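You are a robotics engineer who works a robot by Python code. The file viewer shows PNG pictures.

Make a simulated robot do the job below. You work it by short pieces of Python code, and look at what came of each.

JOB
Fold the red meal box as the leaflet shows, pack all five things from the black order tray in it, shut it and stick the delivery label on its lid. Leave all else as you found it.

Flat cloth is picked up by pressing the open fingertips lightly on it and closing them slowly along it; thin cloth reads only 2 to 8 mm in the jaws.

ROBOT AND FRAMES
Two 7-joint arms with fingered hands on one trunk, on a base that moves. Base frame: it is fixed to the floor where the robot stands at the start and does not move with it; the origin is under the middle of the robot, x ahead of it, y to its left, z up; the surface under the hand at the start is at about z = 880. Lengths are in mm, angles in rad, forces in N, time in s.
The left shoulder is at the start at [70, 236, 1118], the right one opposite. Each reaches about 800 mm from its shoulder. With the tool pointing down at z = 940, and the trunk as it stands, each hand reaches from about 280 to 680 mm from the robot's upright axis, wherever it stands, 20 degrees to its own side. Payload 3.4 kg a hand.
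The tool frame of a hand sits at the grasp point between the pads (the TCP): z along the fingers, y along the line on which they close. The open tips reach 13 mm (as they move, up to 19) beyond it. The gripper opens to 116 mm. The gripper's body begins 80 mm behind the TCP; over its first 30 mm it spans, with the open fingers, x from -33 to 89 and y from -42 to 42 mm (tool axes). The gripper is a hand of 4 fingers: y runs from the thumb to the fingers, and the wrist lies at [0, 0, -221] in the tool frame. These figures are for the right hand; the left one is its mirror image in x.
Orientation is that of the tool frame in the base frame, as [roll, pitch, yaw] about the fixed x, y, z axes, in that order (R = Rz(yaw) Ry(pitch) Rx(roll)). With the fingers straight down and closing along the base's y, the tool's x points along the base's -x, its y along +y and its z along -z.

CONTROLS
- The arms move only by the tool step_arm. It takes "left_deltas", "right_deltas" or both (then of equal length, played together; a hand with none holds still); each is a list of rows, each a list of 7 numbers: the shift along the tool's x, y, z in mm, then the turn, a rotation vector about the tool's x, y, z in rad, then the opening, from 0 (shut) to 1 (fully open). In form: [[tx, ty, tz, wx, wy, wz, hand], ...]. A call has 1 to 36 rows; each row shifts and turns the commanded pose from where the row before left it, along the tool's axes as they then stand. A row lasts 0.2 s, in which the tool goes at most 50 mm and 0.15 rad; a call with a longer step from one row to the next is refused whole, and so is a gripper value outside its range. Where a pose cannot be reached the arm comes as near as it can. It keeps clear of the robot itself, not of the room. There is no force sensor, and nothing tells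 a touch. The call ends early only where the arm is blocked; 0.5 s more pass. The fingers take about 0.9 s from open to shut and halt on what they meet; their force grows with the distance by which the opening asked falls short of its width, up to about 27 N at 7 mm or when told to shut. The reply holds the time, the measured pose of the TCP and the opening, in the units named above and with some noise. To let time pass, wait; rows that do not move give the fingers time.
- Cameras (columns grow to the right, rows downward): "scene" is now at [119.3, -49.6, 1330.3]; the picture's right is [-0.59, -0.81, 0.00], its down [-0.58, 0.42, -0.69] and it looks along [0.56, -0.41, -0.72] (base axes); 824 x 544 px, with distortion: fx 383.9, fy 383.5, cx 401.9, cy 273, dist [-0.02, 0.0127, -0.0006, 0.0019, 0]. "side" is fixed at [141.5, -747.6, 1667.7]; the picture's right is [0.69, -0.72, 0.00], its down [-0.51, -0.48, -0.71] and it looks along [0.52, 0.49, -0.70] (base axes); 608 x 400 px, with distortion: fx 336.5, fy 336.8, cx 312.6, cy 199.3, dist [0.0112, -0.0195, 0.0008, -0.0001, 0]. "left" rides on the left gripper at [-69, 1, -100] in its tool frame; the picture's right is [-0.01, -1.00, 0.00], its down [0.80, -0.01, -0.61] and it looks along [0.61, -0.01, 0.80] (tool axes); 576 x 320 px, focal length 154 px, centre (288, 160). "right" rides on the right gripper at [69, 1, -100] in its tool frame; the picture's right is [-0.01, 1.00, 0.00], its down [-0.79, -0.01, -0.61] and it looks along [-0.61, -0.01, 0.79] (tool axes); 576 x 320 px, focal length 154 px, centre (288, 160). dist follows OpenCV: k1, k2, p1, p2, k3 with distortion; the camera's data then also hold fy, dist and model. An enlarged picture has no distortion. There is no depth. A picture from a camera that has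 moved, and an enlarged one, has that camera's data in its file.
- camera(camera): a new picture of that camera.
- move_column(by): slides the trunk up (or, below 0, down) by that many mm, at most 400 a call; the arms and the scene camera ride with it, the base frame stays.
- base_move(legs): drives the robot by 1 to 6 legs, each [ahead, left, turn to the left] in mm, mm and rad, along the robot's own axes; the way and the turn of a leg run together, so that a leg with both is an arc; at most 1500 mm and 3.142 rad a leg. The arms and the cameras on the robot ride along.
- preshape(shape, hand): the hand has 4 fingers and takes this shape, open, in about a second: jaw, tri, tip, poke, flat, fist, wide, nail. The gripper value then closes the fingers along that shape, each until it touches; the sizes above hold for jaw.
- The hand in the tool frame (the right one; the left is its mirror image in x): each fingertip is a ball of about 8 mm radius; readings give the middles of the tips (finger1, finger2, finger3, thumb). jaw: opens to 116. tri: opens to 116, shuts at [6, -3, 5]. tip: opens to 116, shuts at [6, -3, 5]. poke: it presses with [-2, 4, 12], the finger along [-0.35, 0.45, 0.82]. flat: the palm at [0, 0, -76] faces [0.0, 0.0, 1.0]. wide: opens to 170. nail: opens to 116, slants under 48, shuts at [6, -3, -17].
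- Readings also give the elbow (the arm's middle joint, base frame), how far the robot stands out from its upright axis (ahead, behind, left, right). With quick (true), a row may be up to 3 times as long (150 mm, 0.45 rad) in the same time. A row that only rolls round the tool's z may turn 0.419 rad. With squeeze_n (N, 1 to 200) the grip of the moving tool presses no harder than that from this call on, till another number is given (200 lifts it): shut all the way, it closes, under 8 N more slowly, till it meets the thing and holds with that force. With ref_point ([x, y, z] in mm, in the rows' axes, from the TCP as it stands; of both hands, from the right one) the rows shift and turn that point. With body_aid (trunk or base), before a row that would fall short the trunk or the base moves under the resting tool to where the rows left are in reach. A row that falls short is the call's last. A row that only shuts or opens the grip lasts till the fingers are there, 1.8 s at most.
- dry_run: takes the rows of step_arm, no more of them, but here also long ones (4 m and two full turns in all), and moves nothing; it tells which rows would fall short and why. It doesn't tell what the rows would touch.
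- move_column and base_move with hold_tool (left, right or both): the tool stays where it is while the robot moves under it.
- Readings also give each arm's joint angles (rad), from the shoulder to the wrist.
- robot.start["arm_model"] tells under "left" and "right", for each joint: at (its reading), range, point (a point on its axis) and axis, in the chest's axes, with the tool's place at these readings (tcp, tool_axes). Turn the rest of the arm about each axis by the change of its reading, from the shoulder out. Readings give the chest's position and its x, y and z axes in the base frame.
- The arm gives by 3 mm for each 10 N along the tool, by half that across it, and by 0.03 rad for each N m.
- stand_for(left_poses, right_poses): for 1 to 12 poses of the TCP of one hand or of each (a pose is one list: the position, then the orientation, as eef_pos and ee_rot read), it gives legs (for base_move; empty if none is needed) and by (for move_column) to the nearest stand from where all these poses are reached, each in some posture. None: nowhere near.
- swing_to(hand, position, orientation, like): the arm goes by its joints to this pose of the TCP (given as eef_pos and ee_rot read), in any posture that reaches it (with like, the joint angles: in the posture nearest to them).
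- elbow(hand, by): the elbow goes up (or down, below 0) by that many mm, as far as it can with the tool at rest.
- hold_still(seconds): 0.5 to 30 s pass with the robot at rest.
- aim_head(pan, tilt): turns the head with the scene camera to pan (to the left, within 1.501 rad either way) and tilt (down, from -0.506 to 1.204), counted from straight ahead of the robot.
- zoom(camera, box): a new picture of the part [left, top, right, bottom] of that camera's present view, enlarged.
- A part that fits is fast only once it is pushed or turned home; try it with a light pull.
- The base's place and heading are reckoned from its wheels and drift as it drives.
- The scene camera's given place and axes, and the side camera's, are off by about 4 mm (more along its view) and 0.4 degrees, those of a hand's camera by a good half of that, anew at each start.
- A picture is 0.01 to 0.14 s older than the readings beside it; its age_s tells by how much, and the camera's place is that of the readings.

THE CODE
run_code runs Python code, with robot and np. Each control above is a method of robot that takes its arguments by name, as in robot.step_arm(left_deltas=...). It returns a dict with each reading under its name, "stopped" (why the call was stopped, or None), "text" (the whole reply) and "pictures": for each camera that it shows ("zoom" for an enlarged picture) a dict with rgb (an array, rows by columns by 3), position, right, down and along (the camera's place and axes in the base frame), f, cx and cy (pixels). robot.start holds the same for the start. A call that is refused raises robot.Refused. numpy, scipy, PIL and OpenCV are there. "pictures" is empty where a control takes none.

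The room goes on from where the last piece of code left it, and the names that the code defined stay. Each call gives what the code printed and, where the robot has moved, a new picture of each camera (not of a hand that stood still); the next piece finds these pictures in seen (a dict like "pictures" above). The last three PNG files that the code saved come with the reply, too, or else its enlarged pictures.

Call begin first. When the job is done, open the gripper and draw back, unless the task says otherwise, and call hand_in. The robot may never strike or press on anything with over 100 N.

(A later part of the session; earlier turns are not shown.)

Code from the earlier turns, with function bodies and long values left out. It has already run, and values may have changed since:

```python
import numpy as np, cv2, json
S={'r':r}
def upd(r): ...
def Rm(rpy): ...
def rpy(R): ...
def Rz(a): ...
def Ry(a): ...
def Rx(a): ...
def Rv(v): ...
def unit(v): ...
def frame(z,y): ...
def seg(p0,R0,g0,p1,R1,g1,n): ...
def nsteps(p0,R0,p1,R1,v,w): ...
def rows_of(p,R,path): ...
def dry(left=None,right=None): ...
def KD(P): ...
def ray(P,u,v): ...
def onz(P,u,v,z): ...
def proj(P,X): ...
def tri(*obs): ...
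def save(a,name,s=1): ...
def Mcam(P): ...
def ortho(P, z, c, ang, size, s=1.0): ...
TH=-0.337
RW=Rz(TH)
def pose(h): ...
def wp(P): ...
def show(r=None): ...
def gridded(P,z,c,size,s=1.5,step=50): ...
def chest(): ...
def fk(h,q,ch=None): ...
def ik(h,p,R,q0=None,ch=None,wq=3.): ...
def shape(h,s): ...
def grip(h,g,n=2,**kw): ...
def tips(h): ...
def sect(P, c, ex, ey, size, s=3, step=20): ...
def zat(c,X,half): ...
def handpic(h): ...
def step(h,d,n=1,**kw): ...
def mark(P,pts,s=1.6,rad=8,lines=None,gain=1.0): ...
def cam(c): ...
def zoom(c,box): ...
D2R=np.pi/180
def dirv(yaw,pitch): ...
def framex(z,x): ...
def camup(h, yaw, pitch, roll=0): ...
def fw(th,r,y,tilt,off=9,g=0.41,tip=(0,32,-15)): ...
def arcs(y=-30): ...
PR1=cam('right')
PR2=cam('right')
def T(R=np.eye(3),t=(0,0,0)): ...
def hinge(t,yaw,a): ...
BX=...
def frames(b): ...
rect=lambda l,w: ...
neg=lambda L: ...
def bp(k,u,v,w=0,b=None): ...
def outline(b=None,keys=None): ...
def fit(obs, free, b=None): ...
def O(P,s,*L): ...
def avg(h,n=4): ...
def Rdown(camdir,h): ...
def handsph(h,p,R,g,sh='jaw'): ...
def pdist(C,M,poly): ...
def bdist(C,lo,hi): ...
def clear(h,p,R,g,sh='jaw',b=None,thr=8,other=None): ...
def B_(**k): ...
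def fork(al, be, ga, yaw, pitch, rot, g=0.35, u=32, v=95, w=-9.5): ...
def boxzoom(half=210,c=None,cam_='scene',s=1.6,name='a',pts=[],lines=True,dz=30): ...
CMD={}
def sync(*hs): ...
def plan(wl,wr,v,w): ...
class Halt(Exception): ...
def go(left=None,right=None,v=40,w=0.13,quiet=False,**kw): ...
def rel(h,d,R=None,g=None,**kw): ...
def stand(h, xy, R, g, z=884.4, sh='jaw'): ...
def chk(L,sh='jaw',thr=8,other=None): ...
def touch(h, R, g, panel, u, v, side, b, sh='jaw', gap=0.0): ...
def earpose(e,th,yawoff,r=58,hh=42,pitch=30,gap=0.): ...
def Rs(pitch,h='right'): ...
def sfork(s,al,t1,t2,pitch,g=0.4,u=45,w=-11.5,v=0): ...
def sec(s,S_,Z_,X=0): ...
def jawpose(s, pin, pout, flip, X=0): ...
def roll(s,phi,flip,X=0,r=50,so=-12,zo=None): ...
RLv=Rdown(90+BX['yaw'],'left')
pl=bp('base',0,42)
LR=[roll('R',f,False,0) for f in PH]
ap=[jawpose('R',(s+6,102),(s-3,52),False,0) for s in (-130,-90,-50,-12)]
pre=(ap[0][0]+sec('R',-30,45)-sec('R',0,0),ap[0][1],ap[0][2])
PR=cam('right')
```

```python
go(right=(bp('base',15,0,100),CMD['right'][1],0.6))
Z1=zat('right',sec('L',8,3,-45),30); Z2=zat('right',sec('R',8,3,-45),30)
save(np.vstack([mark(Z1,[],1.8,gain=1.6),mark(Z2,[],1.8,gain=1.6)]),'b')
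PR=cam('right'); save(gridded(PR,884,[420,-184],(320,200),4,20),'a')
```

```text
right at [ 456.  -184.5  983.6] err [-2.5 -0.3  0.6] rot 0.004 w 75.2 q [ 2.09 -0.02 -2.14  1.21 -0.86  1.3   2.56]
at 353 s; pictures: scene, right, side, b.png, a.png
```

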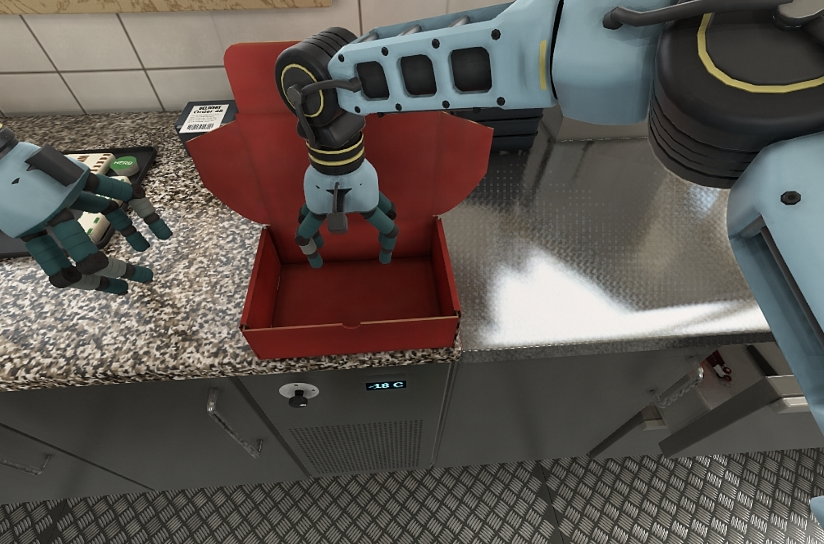

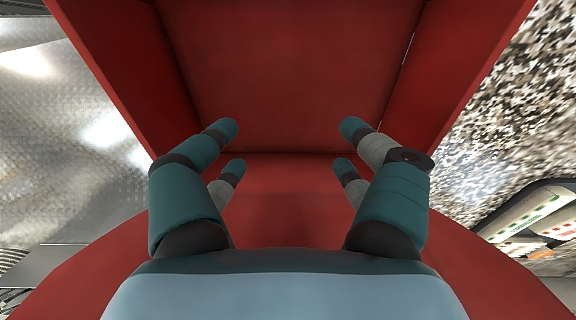

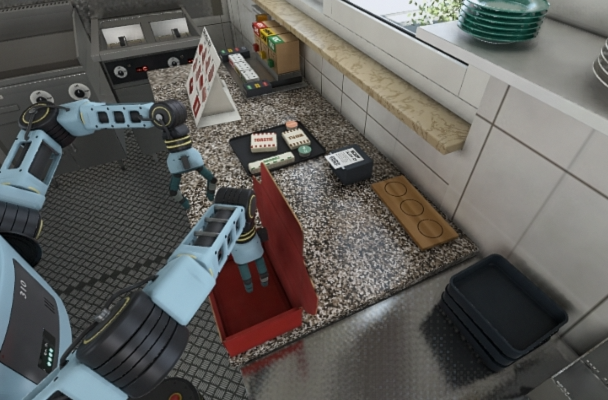

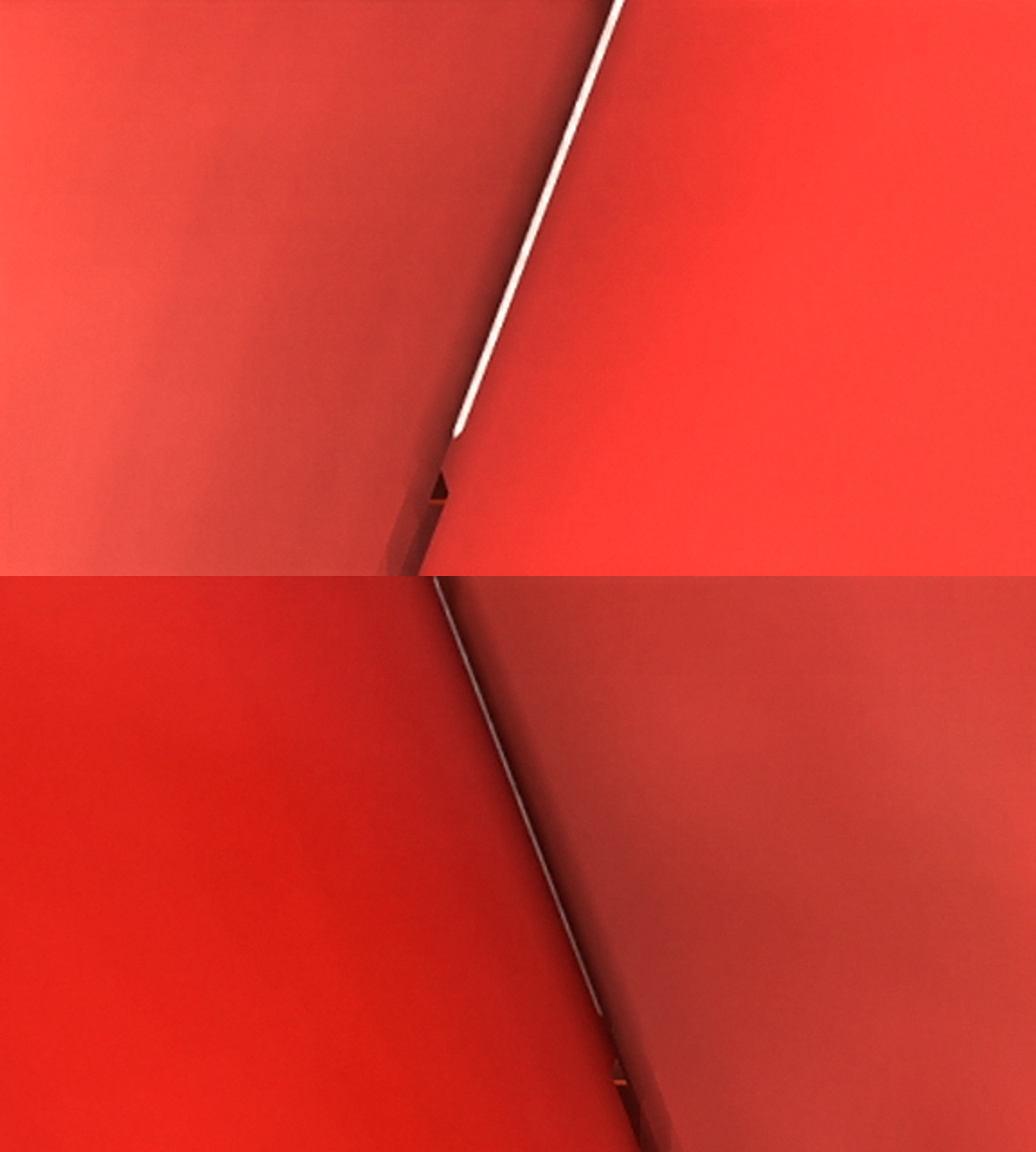

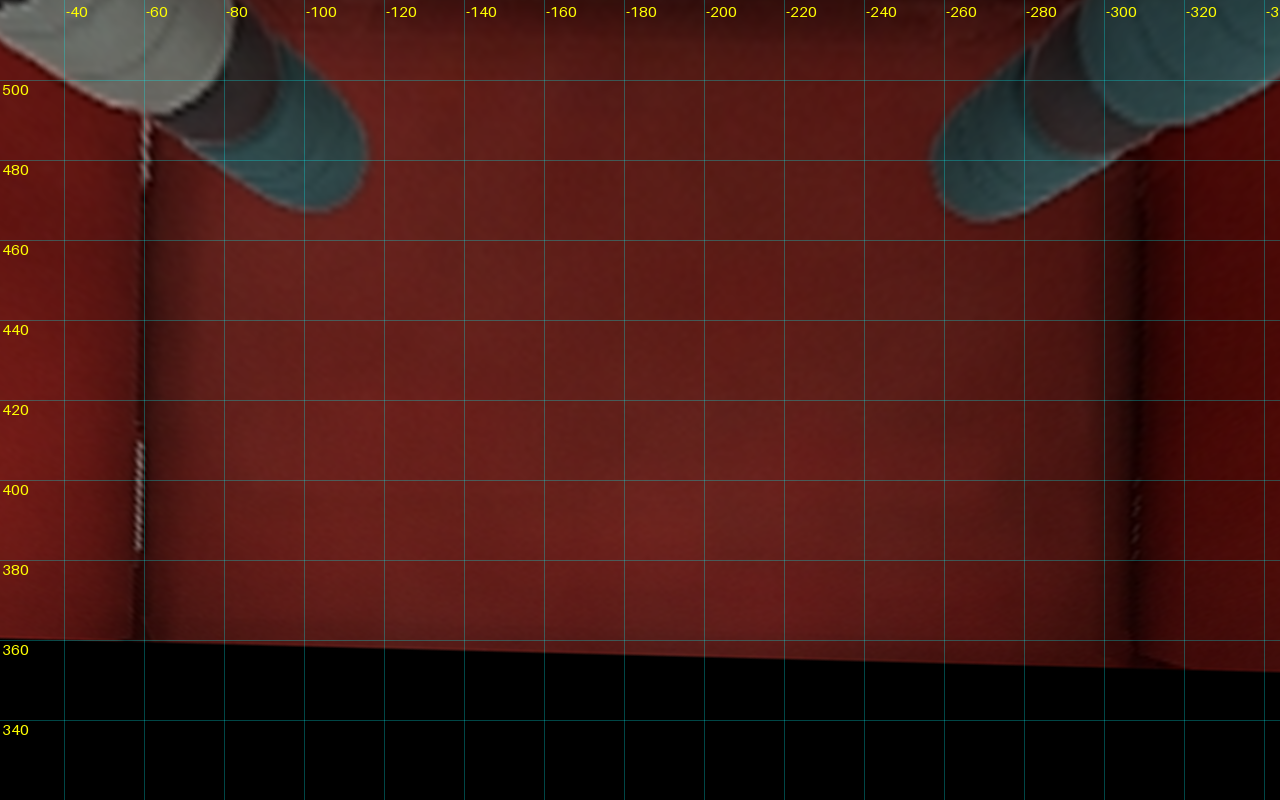

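```python
go(right=[(bp('base',0,-30,150),None,0.3),([330,-540,1070],framex(dirv(90,65),[-1,0,0]),0.3)],left=[([390,100,1050],None,0.5),([350,260,1040],framex(dirv(-60,65),[0,-1,0]),0.5)])
upd(robot.base_move(legs=[[0,180,0],[95,0,0]])); sync(); show()
upd(robot.aim_head(pan=0.45,tilt=0.7))
ZT=zat('scene',[740,330,900],150); save(ZT,'a',1.6)
ZS=zat('side',[740,330,900],170); save(ZS,'b',2)
```

```text
left at [ 347.6  259.3 1040.1] err [-2.4 -0.7  0.1] rot 0.002 w 56.8 q [ 2.37  1.73 -1.98  1.67 -1.26  1.74  0.01]
right at [ 329.4 -540.4 1069.7] err [-0.6 -0.4 -0.3] rot 0.001 w 33.8 q [ 2.49  1.54 -2.12  1.93 -1.01  1.71  2.08]
left [ 444.6  446.2 1038.8] z [ 0.21 -0.37 -0.91] y [-0.97  0.   -0.22] w 56.8 jaw q [2.363, 1.723, -1.979, 1.665, -1.258, 1.737, 0.014] el [ 117.  483. 1129.]
right [ 424.9 -355.2 1068.9] z [-0.    0.42 -0.91] y [0.   0.91 0.42] w 33.8 jaw q [2.492, 1.536, -2.121, 1.927, -1.007, 1.716, 2.077] el [ 148. -537. 1167.]
t 358.4 base [ 47.6 -24.2] -0.001 chest [  51.7  -24.6 1148.6] stopped None
at 360 s; pictures: scene, right, left, side, a.png, b.png
```

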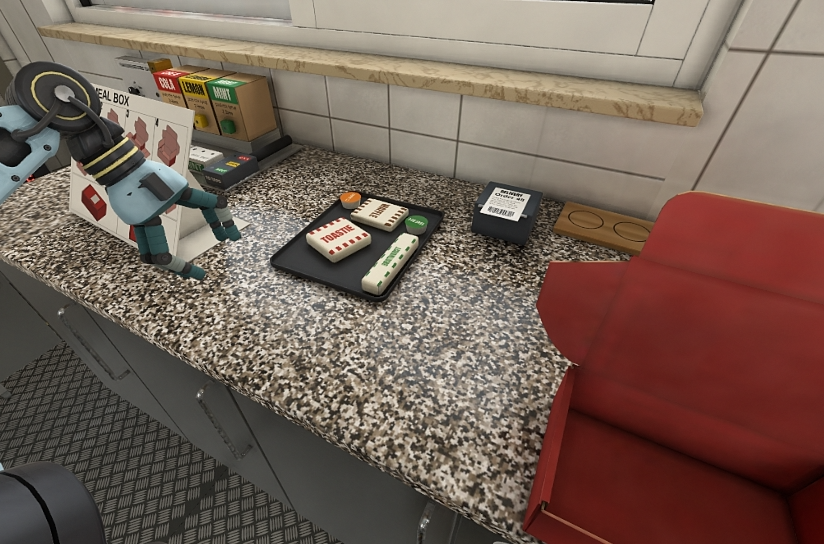

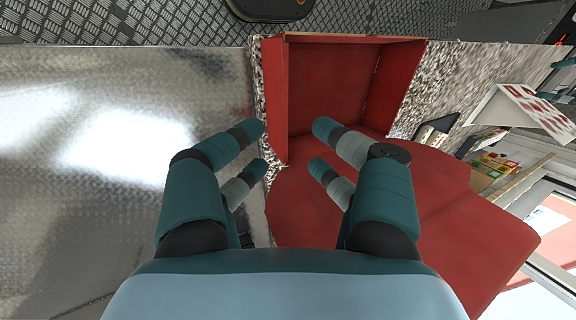

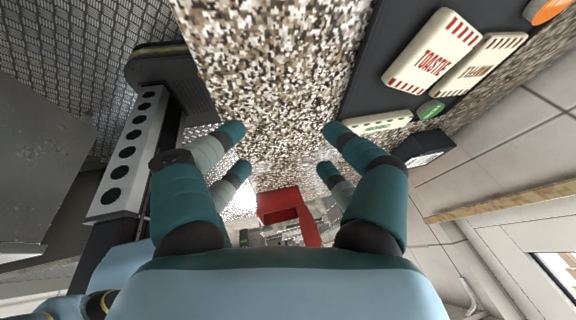

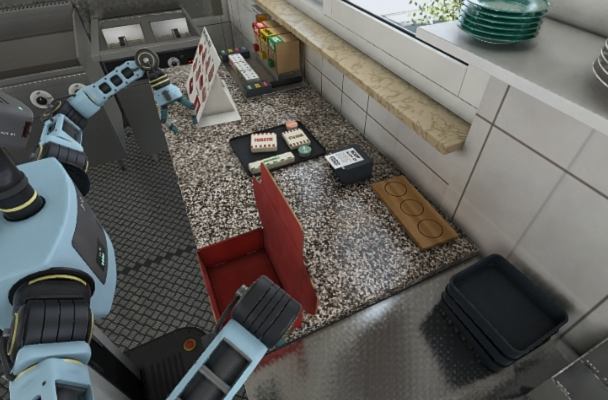

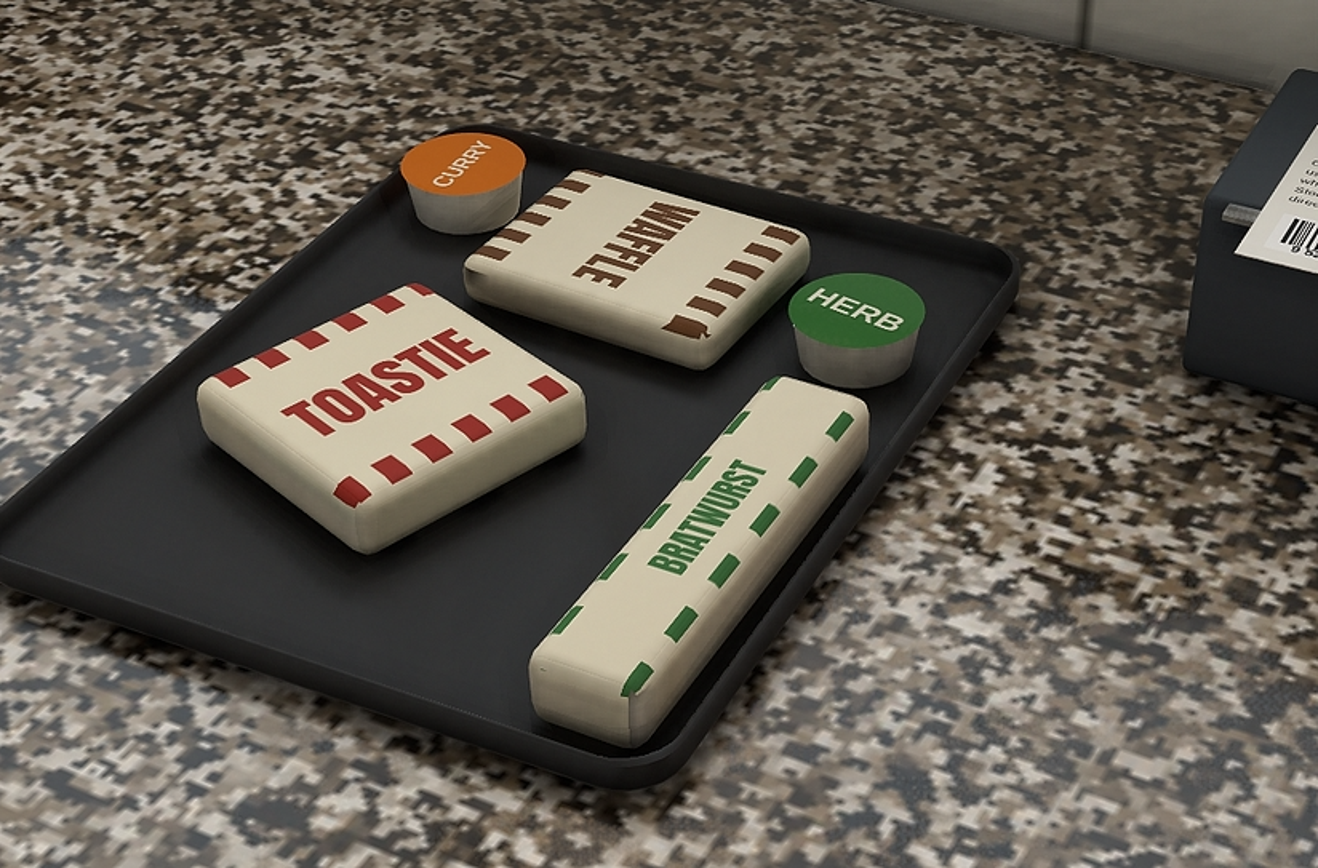

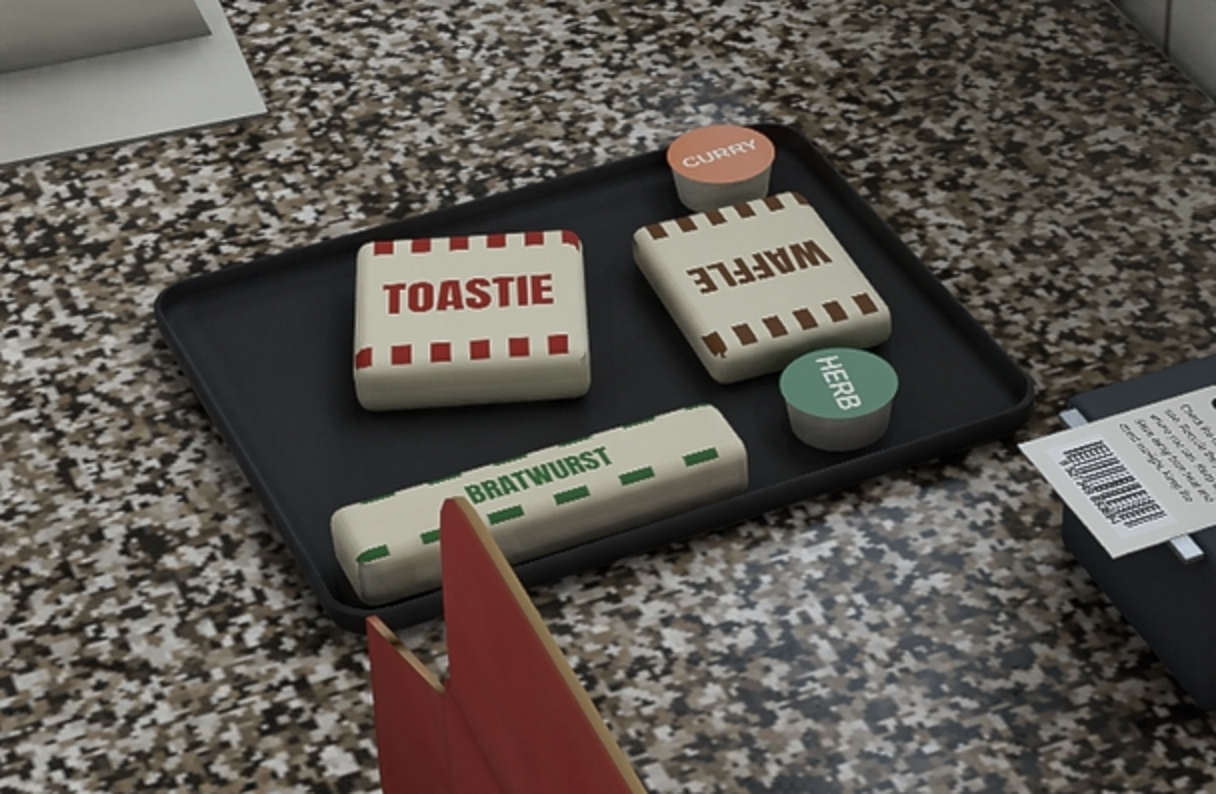

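```python
Rt=framex(dirv(0,55),[-1,0,0])
go(left=[([480,350,1050],framex(dirv(-20,75),[-0.7,-0.7,0]),1.0),([680,330,1030],Rt,1.0)])
PL1=cam('left'); ZL1=zat('left',[780,330,900],130); save(ZL1,'a',2.2)
save(gridded(ZT,912,[770,330],(340,400),2.6,20),'b')
```

```text
left at [ 681.8  330.5 1033.5] err [1.8 0.5 3.5] rot 0.005 w 116.0 q [ 2.09  1.04 -2.05  1.54 -1.62  1.   -1.04]
at 364 s; pictures: scene, left, side, a.png, b.png
```

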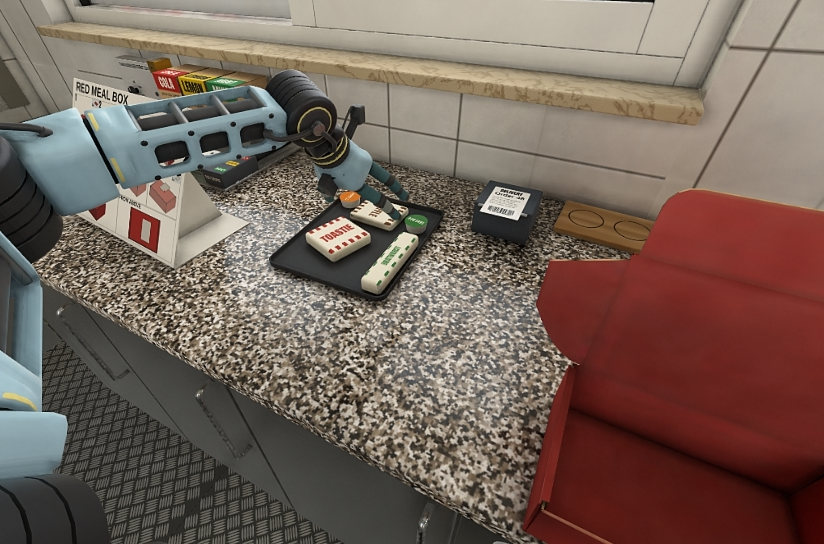

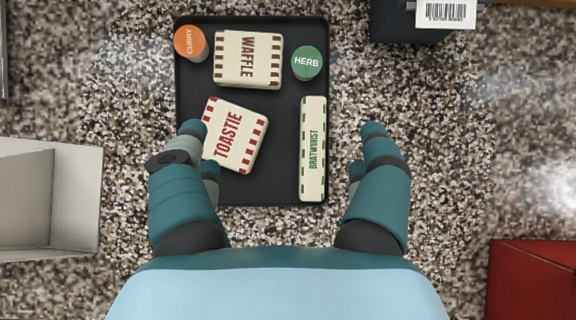

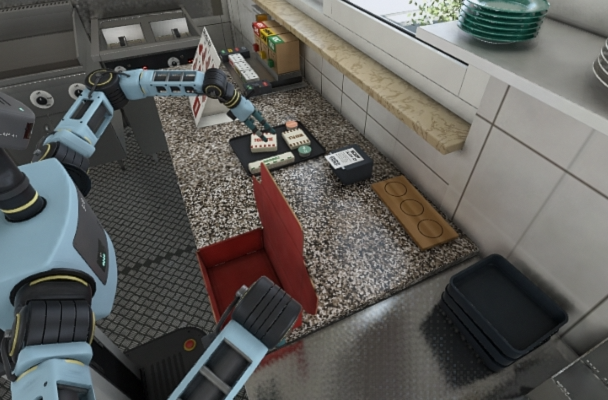

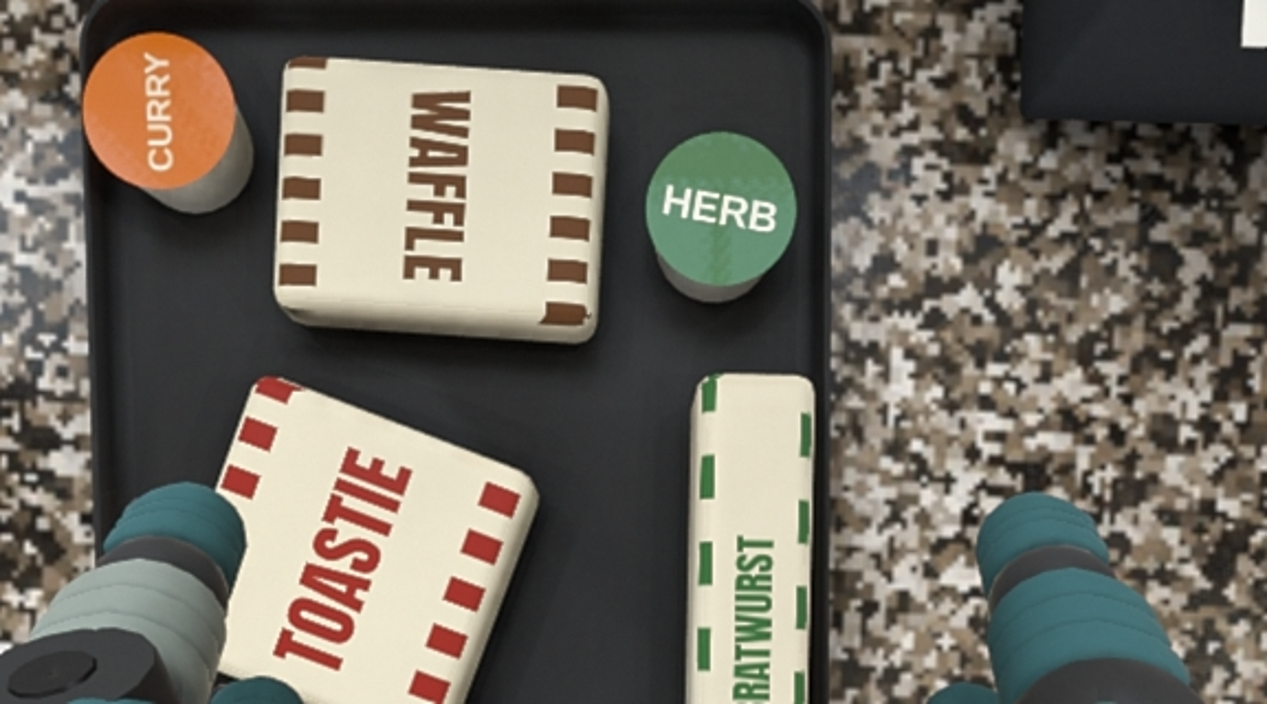

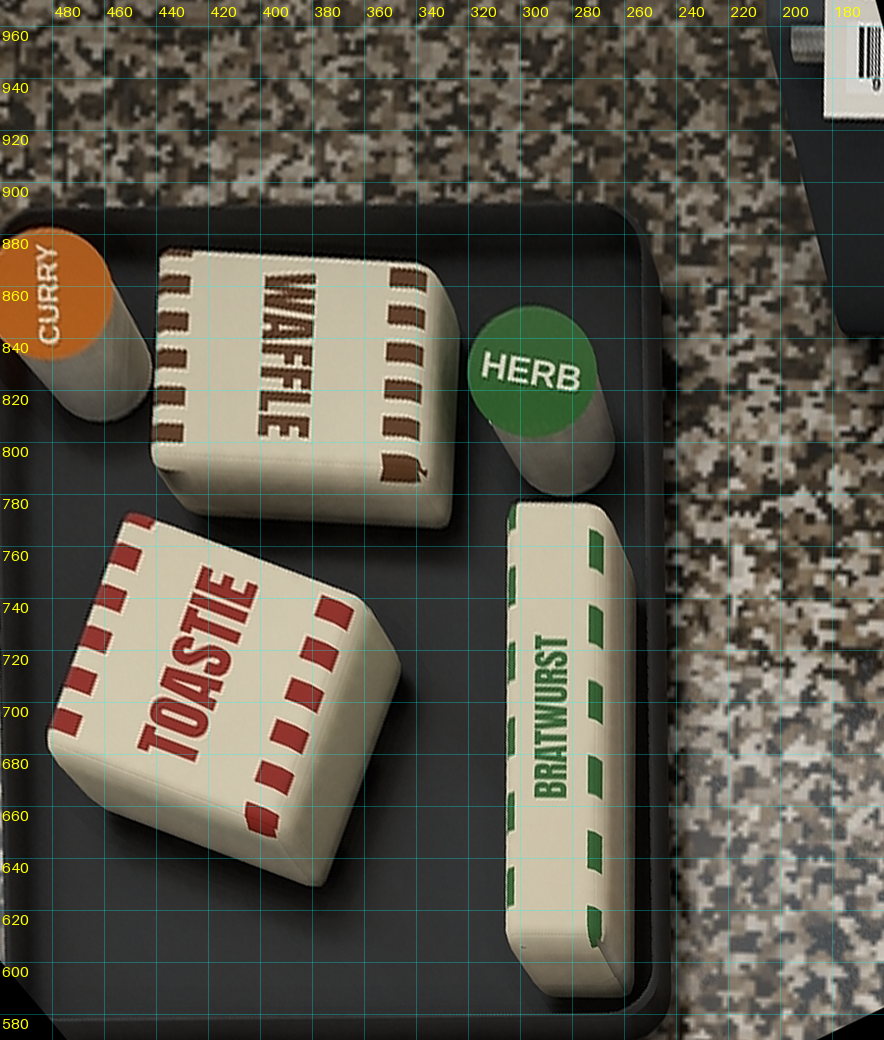

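```python
for k,a,b in [('curry',(463,163),(159,110)),('herb',(857,310),(721,208)),('waffleW',(699,211),(412,93)),('waffleE',(571,274),(461,282)),('toastE',(490,358),(411,468)),('toastT',(281,411),(274,657)),('bratT',(739,460),(738,537))]:
    print(k,*tri((ZT,a[0]/1.6,a[1]/1.6),(ZL1,b[0]/2.2,b[1]/2.2)))
go(left=([690,400,1000],Rt,1.0)); PL2=cam('left'); ZL2=zat('left',[740,380,900],170)
save(gridded(ZL2,914,[740,380],(340,340),3,20),'a'); save(gridded(PL1,914,[740,380],(340,340),3,20),'b')
```

```text
curry [845.888 476.069 919.373] [2.0, 2.0]
herb [828.813 299.891 907.062] [4.2, 4.2]
waffleW [872.281 396.264 901.132] [11.8, 11.8]
waffleE [789.575 387.561 923.969] [4.5, 4.5]
toastE [739.522 400.344 913.353] [2.3, 2.3]
toastT [677.629 444.033 916.768] [1.3, 1.3]
bratT [719.622 293.749 914.554] [3.6, 3.6]
left at [ 688.5  401.1 1002.4] err [-1.5  1.1  2.4] rot 0.004 w 116.0 q [ 1.99  1.1  -2.03  1.38 -1.54  0.93 -1.28]
at 365 s; pictures: scene, left, side, a.png, b.png
```

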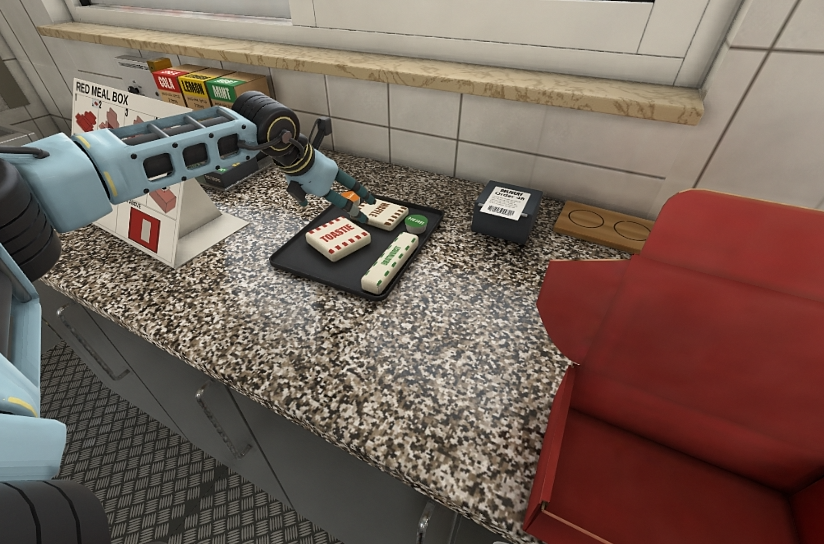

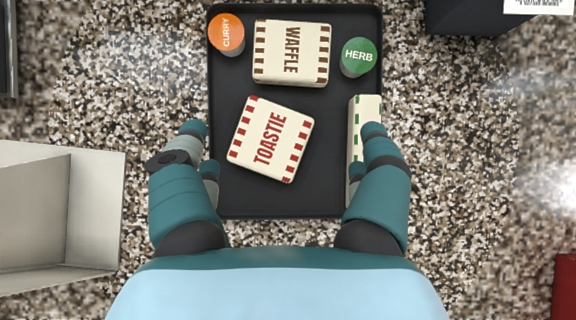

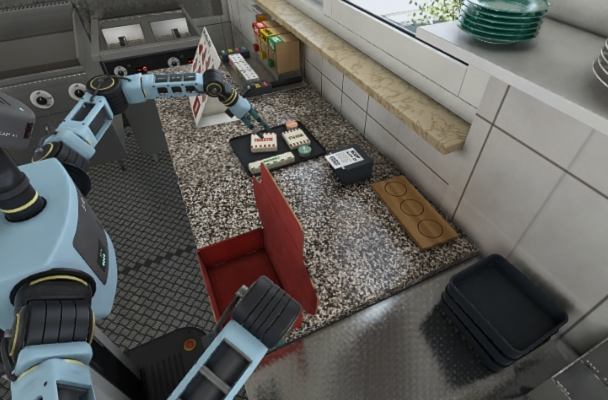

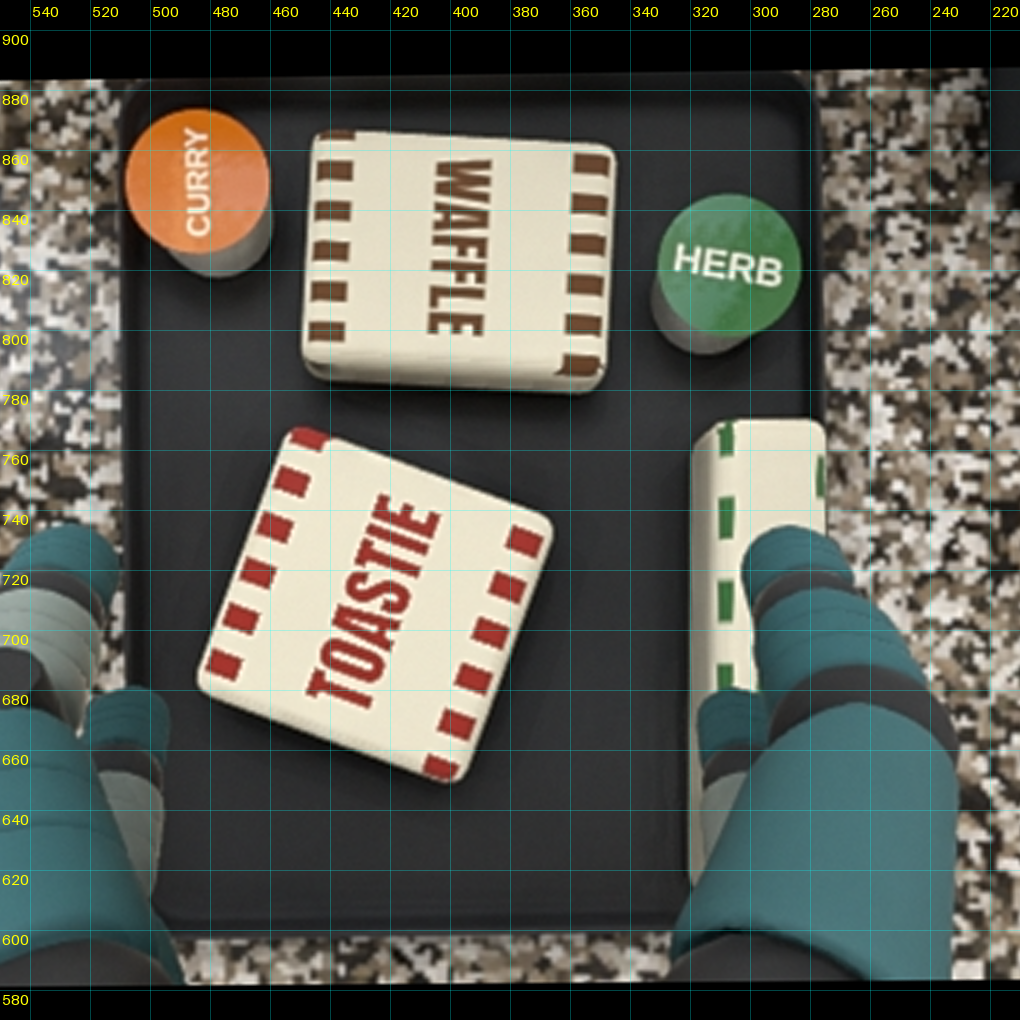

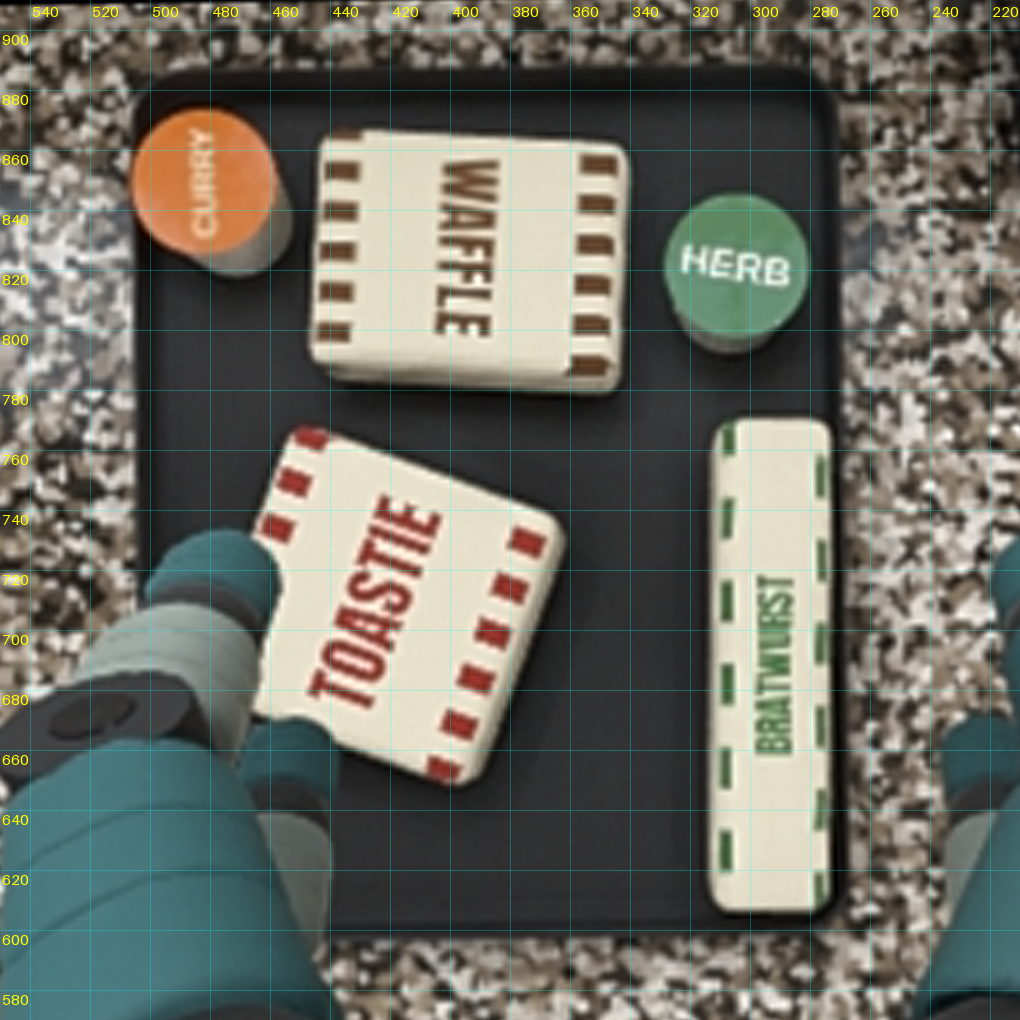

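```python
fp=np.array([onz(PR1,u/2,v/2,z)[:2]-[-3.7,-166.7] for u,v,z in [(752,215,190),(758,160,190),(770,110,190),(790,72,190),(820,45,190),(860,28,200),(920,18,220),(1000,12,230),(1100,10,230),(765,245,220),(800,262,230),(880,272,230)]])
print(fp.round())
fp2=np.vstack([fp,fp*[1,-1]])
for hd in (0,-15,-25,-30,-35): print(hd,(fp2@[np.cos(hd*D2R),-np.sin(hd*D2R)]).max().round())
PH_=cam('right'); 
print(onz(ZT,0,0,882))
P=cam('scene'); print('leaflet foot',[onz(P,*uv,882).round() for uv in [(177,266),(248,222),(70,221)]])
```

```text
[[ 219.  127.]
 [ 244.    3.]
 [ 250.  -92.]
 [ 235. -154.]
 [ 200. -193.]
 [ 149. -213.]
 [  76. -219.]
 [ -17. -219.]
 [-128. -215.]
 [ 172.  188.]
 [  86.  217.]
 [ -77.  217.]]
0 250.0
-15 267.0
-25 279.0
-30 281.0
-35 281.0
[941.176 795.715 882.   ]
leaflet foot [array([512., 677., 882.]), array([697., 663., 882.]), array([ 519., 1045.,  882.])]
at 365 s; pictures: none, as the robot has not moved
```

```python
go(left=[([560,380,1060],framex(dirv(0,70),[-1,0,0]),0.5),([400,310,1050],framex(dirv(0,88),[-1,0,0]),0.5)])
upd(robot.base_move(legs=[[-5,150,0],[0,0,-30*D2R]])); sync(); show()
upd(robot.aim_head(pan=0.45,tilt=0.8))
P=cam('scene'); save(mark(P,[],1.6,lines=outline()),'a')
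```

```text
left at [ 398.9  311.4 1052.7] err [-1.1  1.4  2.7] rot 0.011 w 57.3 q [ 2.32  1.51 -1.88  2.2  -1.3   1.86 -0.85]
left [ 515.9  245.5 1051.5] z [ 0.03 -0.02 -1.  ] y [ 0.49  0.87 -0.  ] w 57.7 jaw q [2.32, 1.506, -1.885, 2.194, -1.3, 1.859, -0.846] el [ 391.  512. 1169.]
right [ 206.6 -343.8 1070.5] z [ 0.21  0.37 -0.91] y [0.45 0.79 0.42] w 33.8 jaw q [2.496, 1.534, -2.117, 1.925, -1.004, 1.719, 2.08] el [-119. -369. 1165.]
t 370.4 base [ 44.6 126.9] -0.524 chest [  45.3  125.4 1145. ] stopped None
at 371 s; pictures: scene, right, left, side, a.png
```

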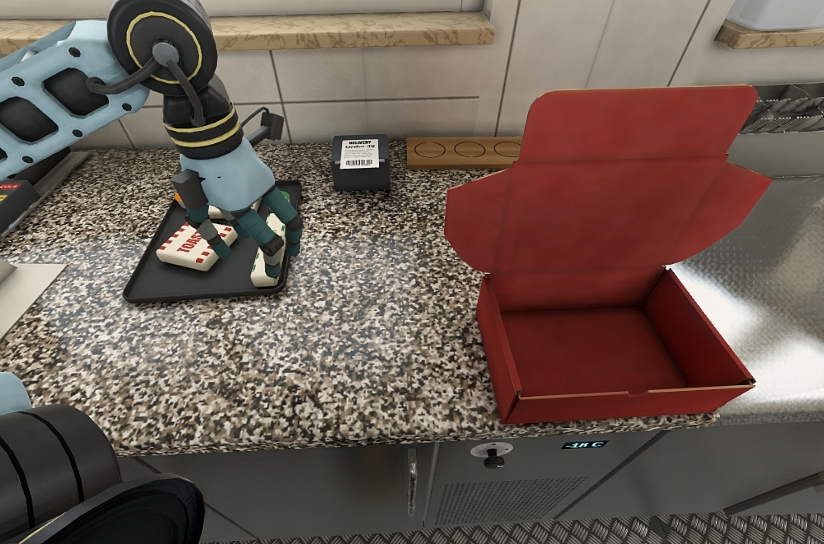

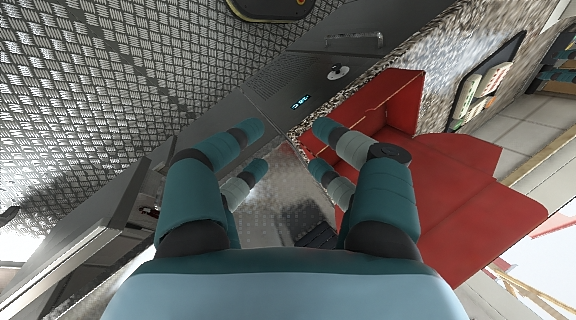

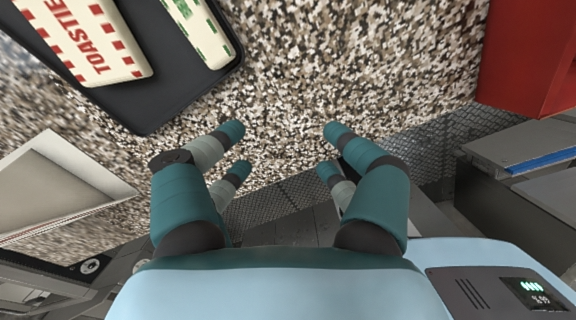

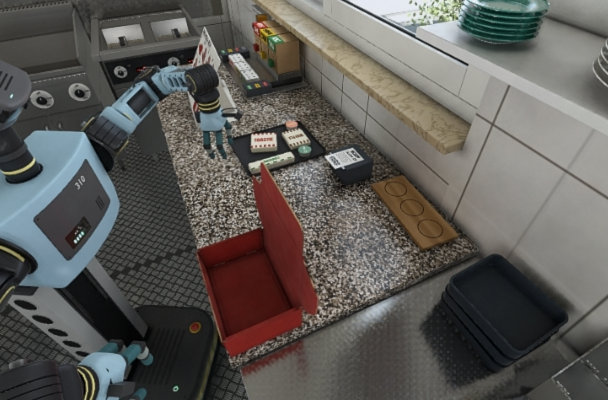

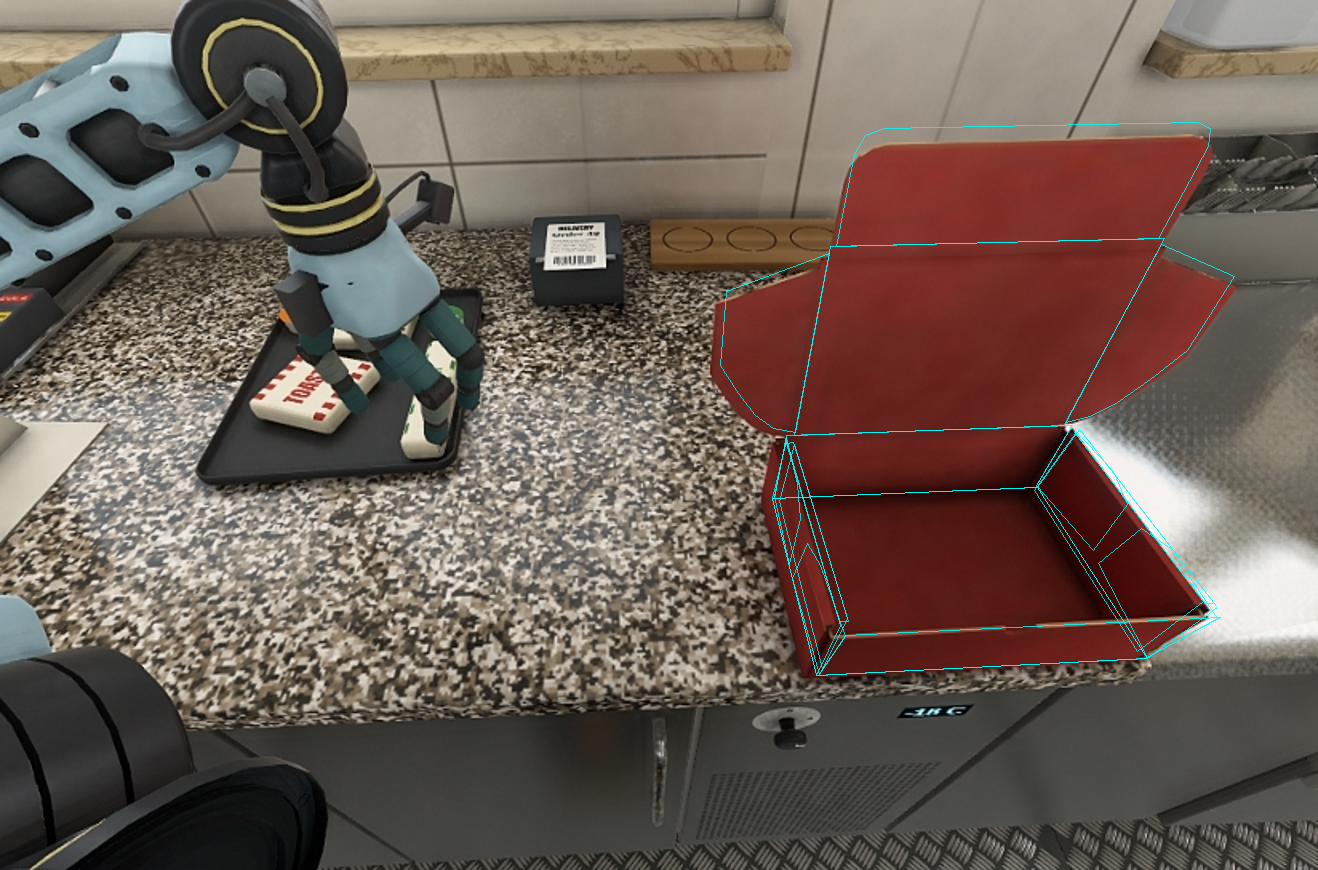

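```python
print('aisle',[onz(PR1,u/2,v/2,0).round() for u,v in [(865,530),(1000,455),(1150,385)]])
print('aisle2',[onz(PR2,u/2,(v-640)/2,0).round() for u,v in [(920,920),(1010,860),(1150,900)]])
hd=-65*D2R; ch=(np.array([60,265,1145.]),Rz(hd))
q=np.array([1.5,1.0,-1.8,1.0,-1.3,1.4,-0.5])
for nm,p,R in [('brat',[688,293,912],Rdown(0,'left')),('toast',[708,424,903],Rdown(-20,'left')),('waffle',[824,396,900],Rdown(0,'left')),('herb',[821,307,903],Rdown(90,'left')),('curry',[848,482,905],Ry(-0.1)@Rdown(90,'left')),('curry0',[848,482,905],Ry(-0.1)@Rdown(0,'left')),
 ('bbrat',[475,-178,912],Rdown(90,'left')),('btoast',[433,-135,903],Rdown(0,'left')),('bcup',[445,-250,903],Rx(-0.1)@Rdown(0,'left')),('bcup90',[445,-240,903],Rdown(90,'left'))]:
    qq,e=ik('left',np.array(p,float),R,q,ch); print(nm,qq.round(2),round(e,1),fk('left',qq,ch)[2][3].round())
```

```text
aisle [array([-813., 1550.,    0.]), array([-863.,  780.,    0.]), array([-924.,  375.,    0.])]
aisle2 [array([-833.,   58.,    0.]), array([-735., -220.,    0.]), array([-1112.,  -295.,     0.])]
brat [ 1.49  2.11 -1.56  1.89 -1.55  1.5  -0.66] 0.1 [ 480.  515. 1154.]
toast [ 1.42  2.33 -1.6   1.71 -1.49  1.42 -1.41] 0.1 [ 432.  547. 1168.]
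waffle [ 1.49  1.86 -1.61  1.05 -1.49  1.48 -1.25] 0.0 [ 528.  464. 1147.]
herb [ 1.55  1.74 -1.62  1.14 -1.54  1.5   0.53] 0.1 [ 545.  436. 1143.]
curry [ 1.43  1.89 -1.62  0.82 -1.43  1.37  0.06] 0.1 [ 522.  471. 1151.]
curry0 [ 1.47  1.89 -1.63  0.82 -1.45  1.38 -1.51] 0.1 [ 522.  472. 1149.]
bbrat [ 1.72  0.5  -1.88  1.18 -1.36  1.41  1.77] 0.1 [ 507.  122. 1175.]
btoast [ 1.68  0.64 -1.79  1.52 -1.47  1.43  0.42] 0.1 [ 531.  151. 1166.]
bcup [ 1.62  0.25 -1.8   0.83 -1.4   1.35  0.13] 0.0 [ 456.   75. 1154.]
bcup90 [ 1.64  0.16 -1.87  0.68 -1.31  1.45  1.63] 0.1 [ 435.   63. 1155.]
at 371 s; pictures: none, as the robot has not moved
```

```python
def baselegs(targets):
    b=S['r']['robot x, y, heading']; xy=(RW.T@[b[0],b[1],0])[:2]; hd=b[2]-TH; legs=[]
    for t in targets:
        if len(t)==2:
            d=Rz(-hd)[:2,:2]@(np.array(t)-xy); legs.append([float(d[0]),float(d[1]),0.]); xy=np.array(t,float)
        else: legs.append([0.,0.,float(t[0]*D2R-hd)]); hd=t[0]*D2R
    return legs
go(left=([600,330,1030],Rdown(-10,'left'),0.7))
legs=baselegs([(25,265),(-65,),(58,265)]); print(legs)
r=upd(robot.base_move(legs=legs,hold_tool='left')); sync(); show(); print(r['stopped'])
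go(left=([690,380,1000],Rt,1.0)); PL2=cam('left'); ZL2=zat('left',[740,380,900],170)
save(gridded(ZL2,909,[740,380],(340,340),3,20),'a')
```

```text
left at [ 599.1  329.2 1029.3] err [-0.9 -0.8 -0.7] rot 0.007 w 81.0 q [ 2.21  1.57 -1.88  1.85 -1.47  1.89 -0.93]
[[-86.04557689319677, 109.81236241508681, 0.0], [0.0, 0.0, -0.6104640137963142], [13.94640263744308, 29.90815697220945, 0.0]]
left [ 598.3  334.2 1030.1] z [ 0.01 -0.   -1.  ] y [ 0.17  0.98 -0.  ] w 80.7 jaw q [1.77, 2.316, -1.269, 2.178, -1.424, 2.009, -0.745] el [ 426.  552. 1116.]
right [ -78.4 -213.2 1070.4] z [ 0.38  0.18 -0.91] y [0.82 0.39 0.42] w 33.8 jaw q [2.501, 1.525, -2.114, 1.916, -0.995, 1.726, 2.082] el [-359.  -46. 1165.]
t 382.4 base [ 55.  266.8] -1.126 chest [  55.5  266.9 1141.6] stopped None
None
STOPPED None ['left hand out of reach, approached as far as the arm can: row 5 (row 5: joint 2 at its end (1 is at the shoulder); short by 17.0 mm and 0.105 rad)']
left [ 676.   372.8 1006.1] z [ 0.49 -0.01 -0.87] y [0.03 1.   0.01] w 115.7 jaw q [2.152, 2.562, -1.508, 2.332, -2.063, 1.801, -0.915] el [ 381.  544. 1026.]
right [ -78.2 -213.  1070.3] z [ 0.38  0.18 -0.91] y [0.82 0.39 0.42] w 33.8 jaw q [2.499, 1.525, -2.114, 1.916, -0.997, 1.726, 2.082] el [-359.  -46. 1165.]
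t 384.0 base [ 54.9 266.9] -1.126 chest [  55.7  267.  1141.7] stopped None
Traceback (most recent call last):
  File "code77", line 12, in <module>
    go(left=([690,380,1000],Rt,1.0)); PL2=cam('left'); ZL2=zat('left',[740,380,900],170)
    ~~^^^^^^^^^^^^^^^^^^^^^^^^^^^^^^
  File "code33", line 26, in go
    print('STOPPED',r['stopped'],[l for l in r['text'].split('\n') if 'short' in l]); sync(*rows); show(); raise Halt()
                                                                                                           ^^^^^^^^^^^^
Halt
at 384 s; pictures: scene, right, left, side
```

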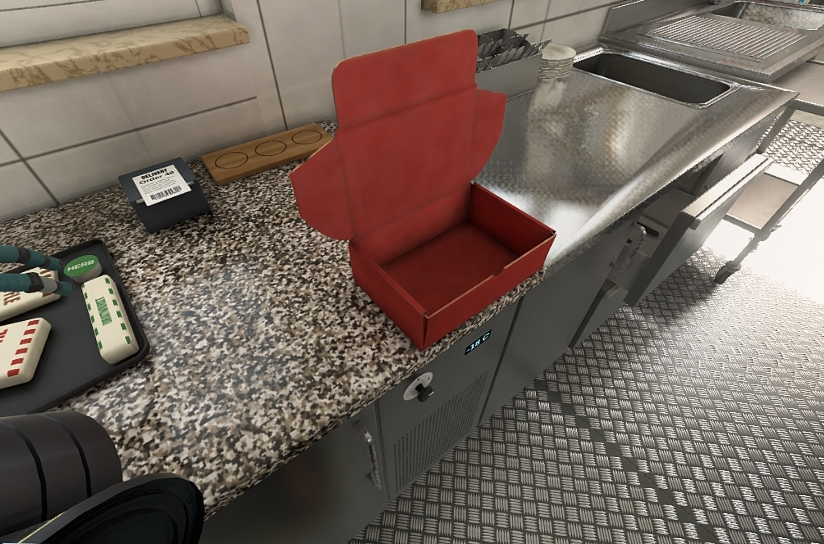

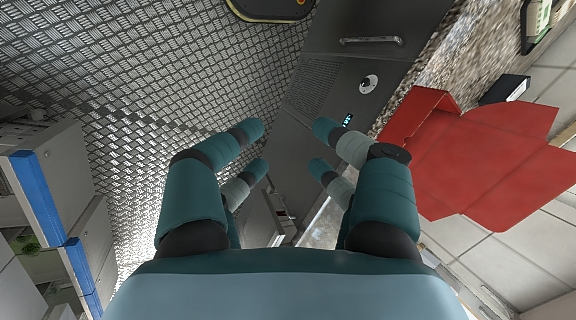

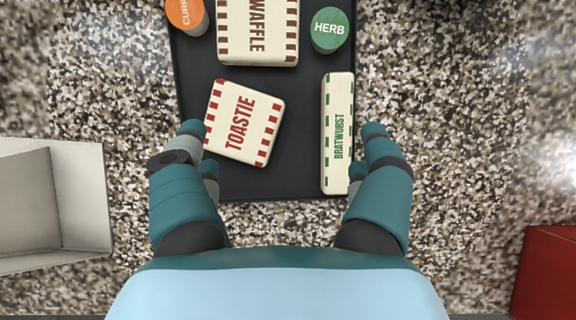

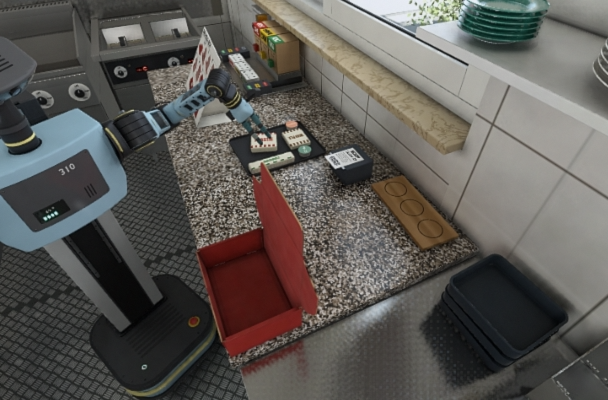

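```python
go(left=([740,380,1010],framex(dirv(0,68),[-1,0,0]),1.0))
upd(robot.elbow(hand='left',by=110)); sync('left'); show()
PL2=cam('left'); save(gridded(PL2,909,[740,380],(340,340),3,20),'a')
```

```text
left at [ 739.7  378.8 1008.3] err [-0.3 -1.2 -1.7] rot 0.011 w 115.7 q [ 1.99  2.31 -1.48  1.94 -1.95  1.75 -0.93]
left [ 740.1  378.6 1007.5] z [ 0.37 -0.   -0.93] y [-0.  1. -0.] w 115.7 jaw q [1.379, 2.389, -1.29, 1.946, -1.635, 1.367, -0.845] el [ 413.  555. 1185.]
right [ -78.  -212.3 1070.7] z [ 0.38  0.18 -0.91] y [0.82 0.39 0.42] w 33.8 jaw q [2.299, 1.527, -1.901, 1.913, -0.998, 1.737, 2.089] el [-357.  -50. 1159.]
t 386.4 base [ 54.9 266.9] -1.126 chest [  56.7  267.2 1141. ] stopped None
at 386 s; pictures: scene, left, side, a.png
```

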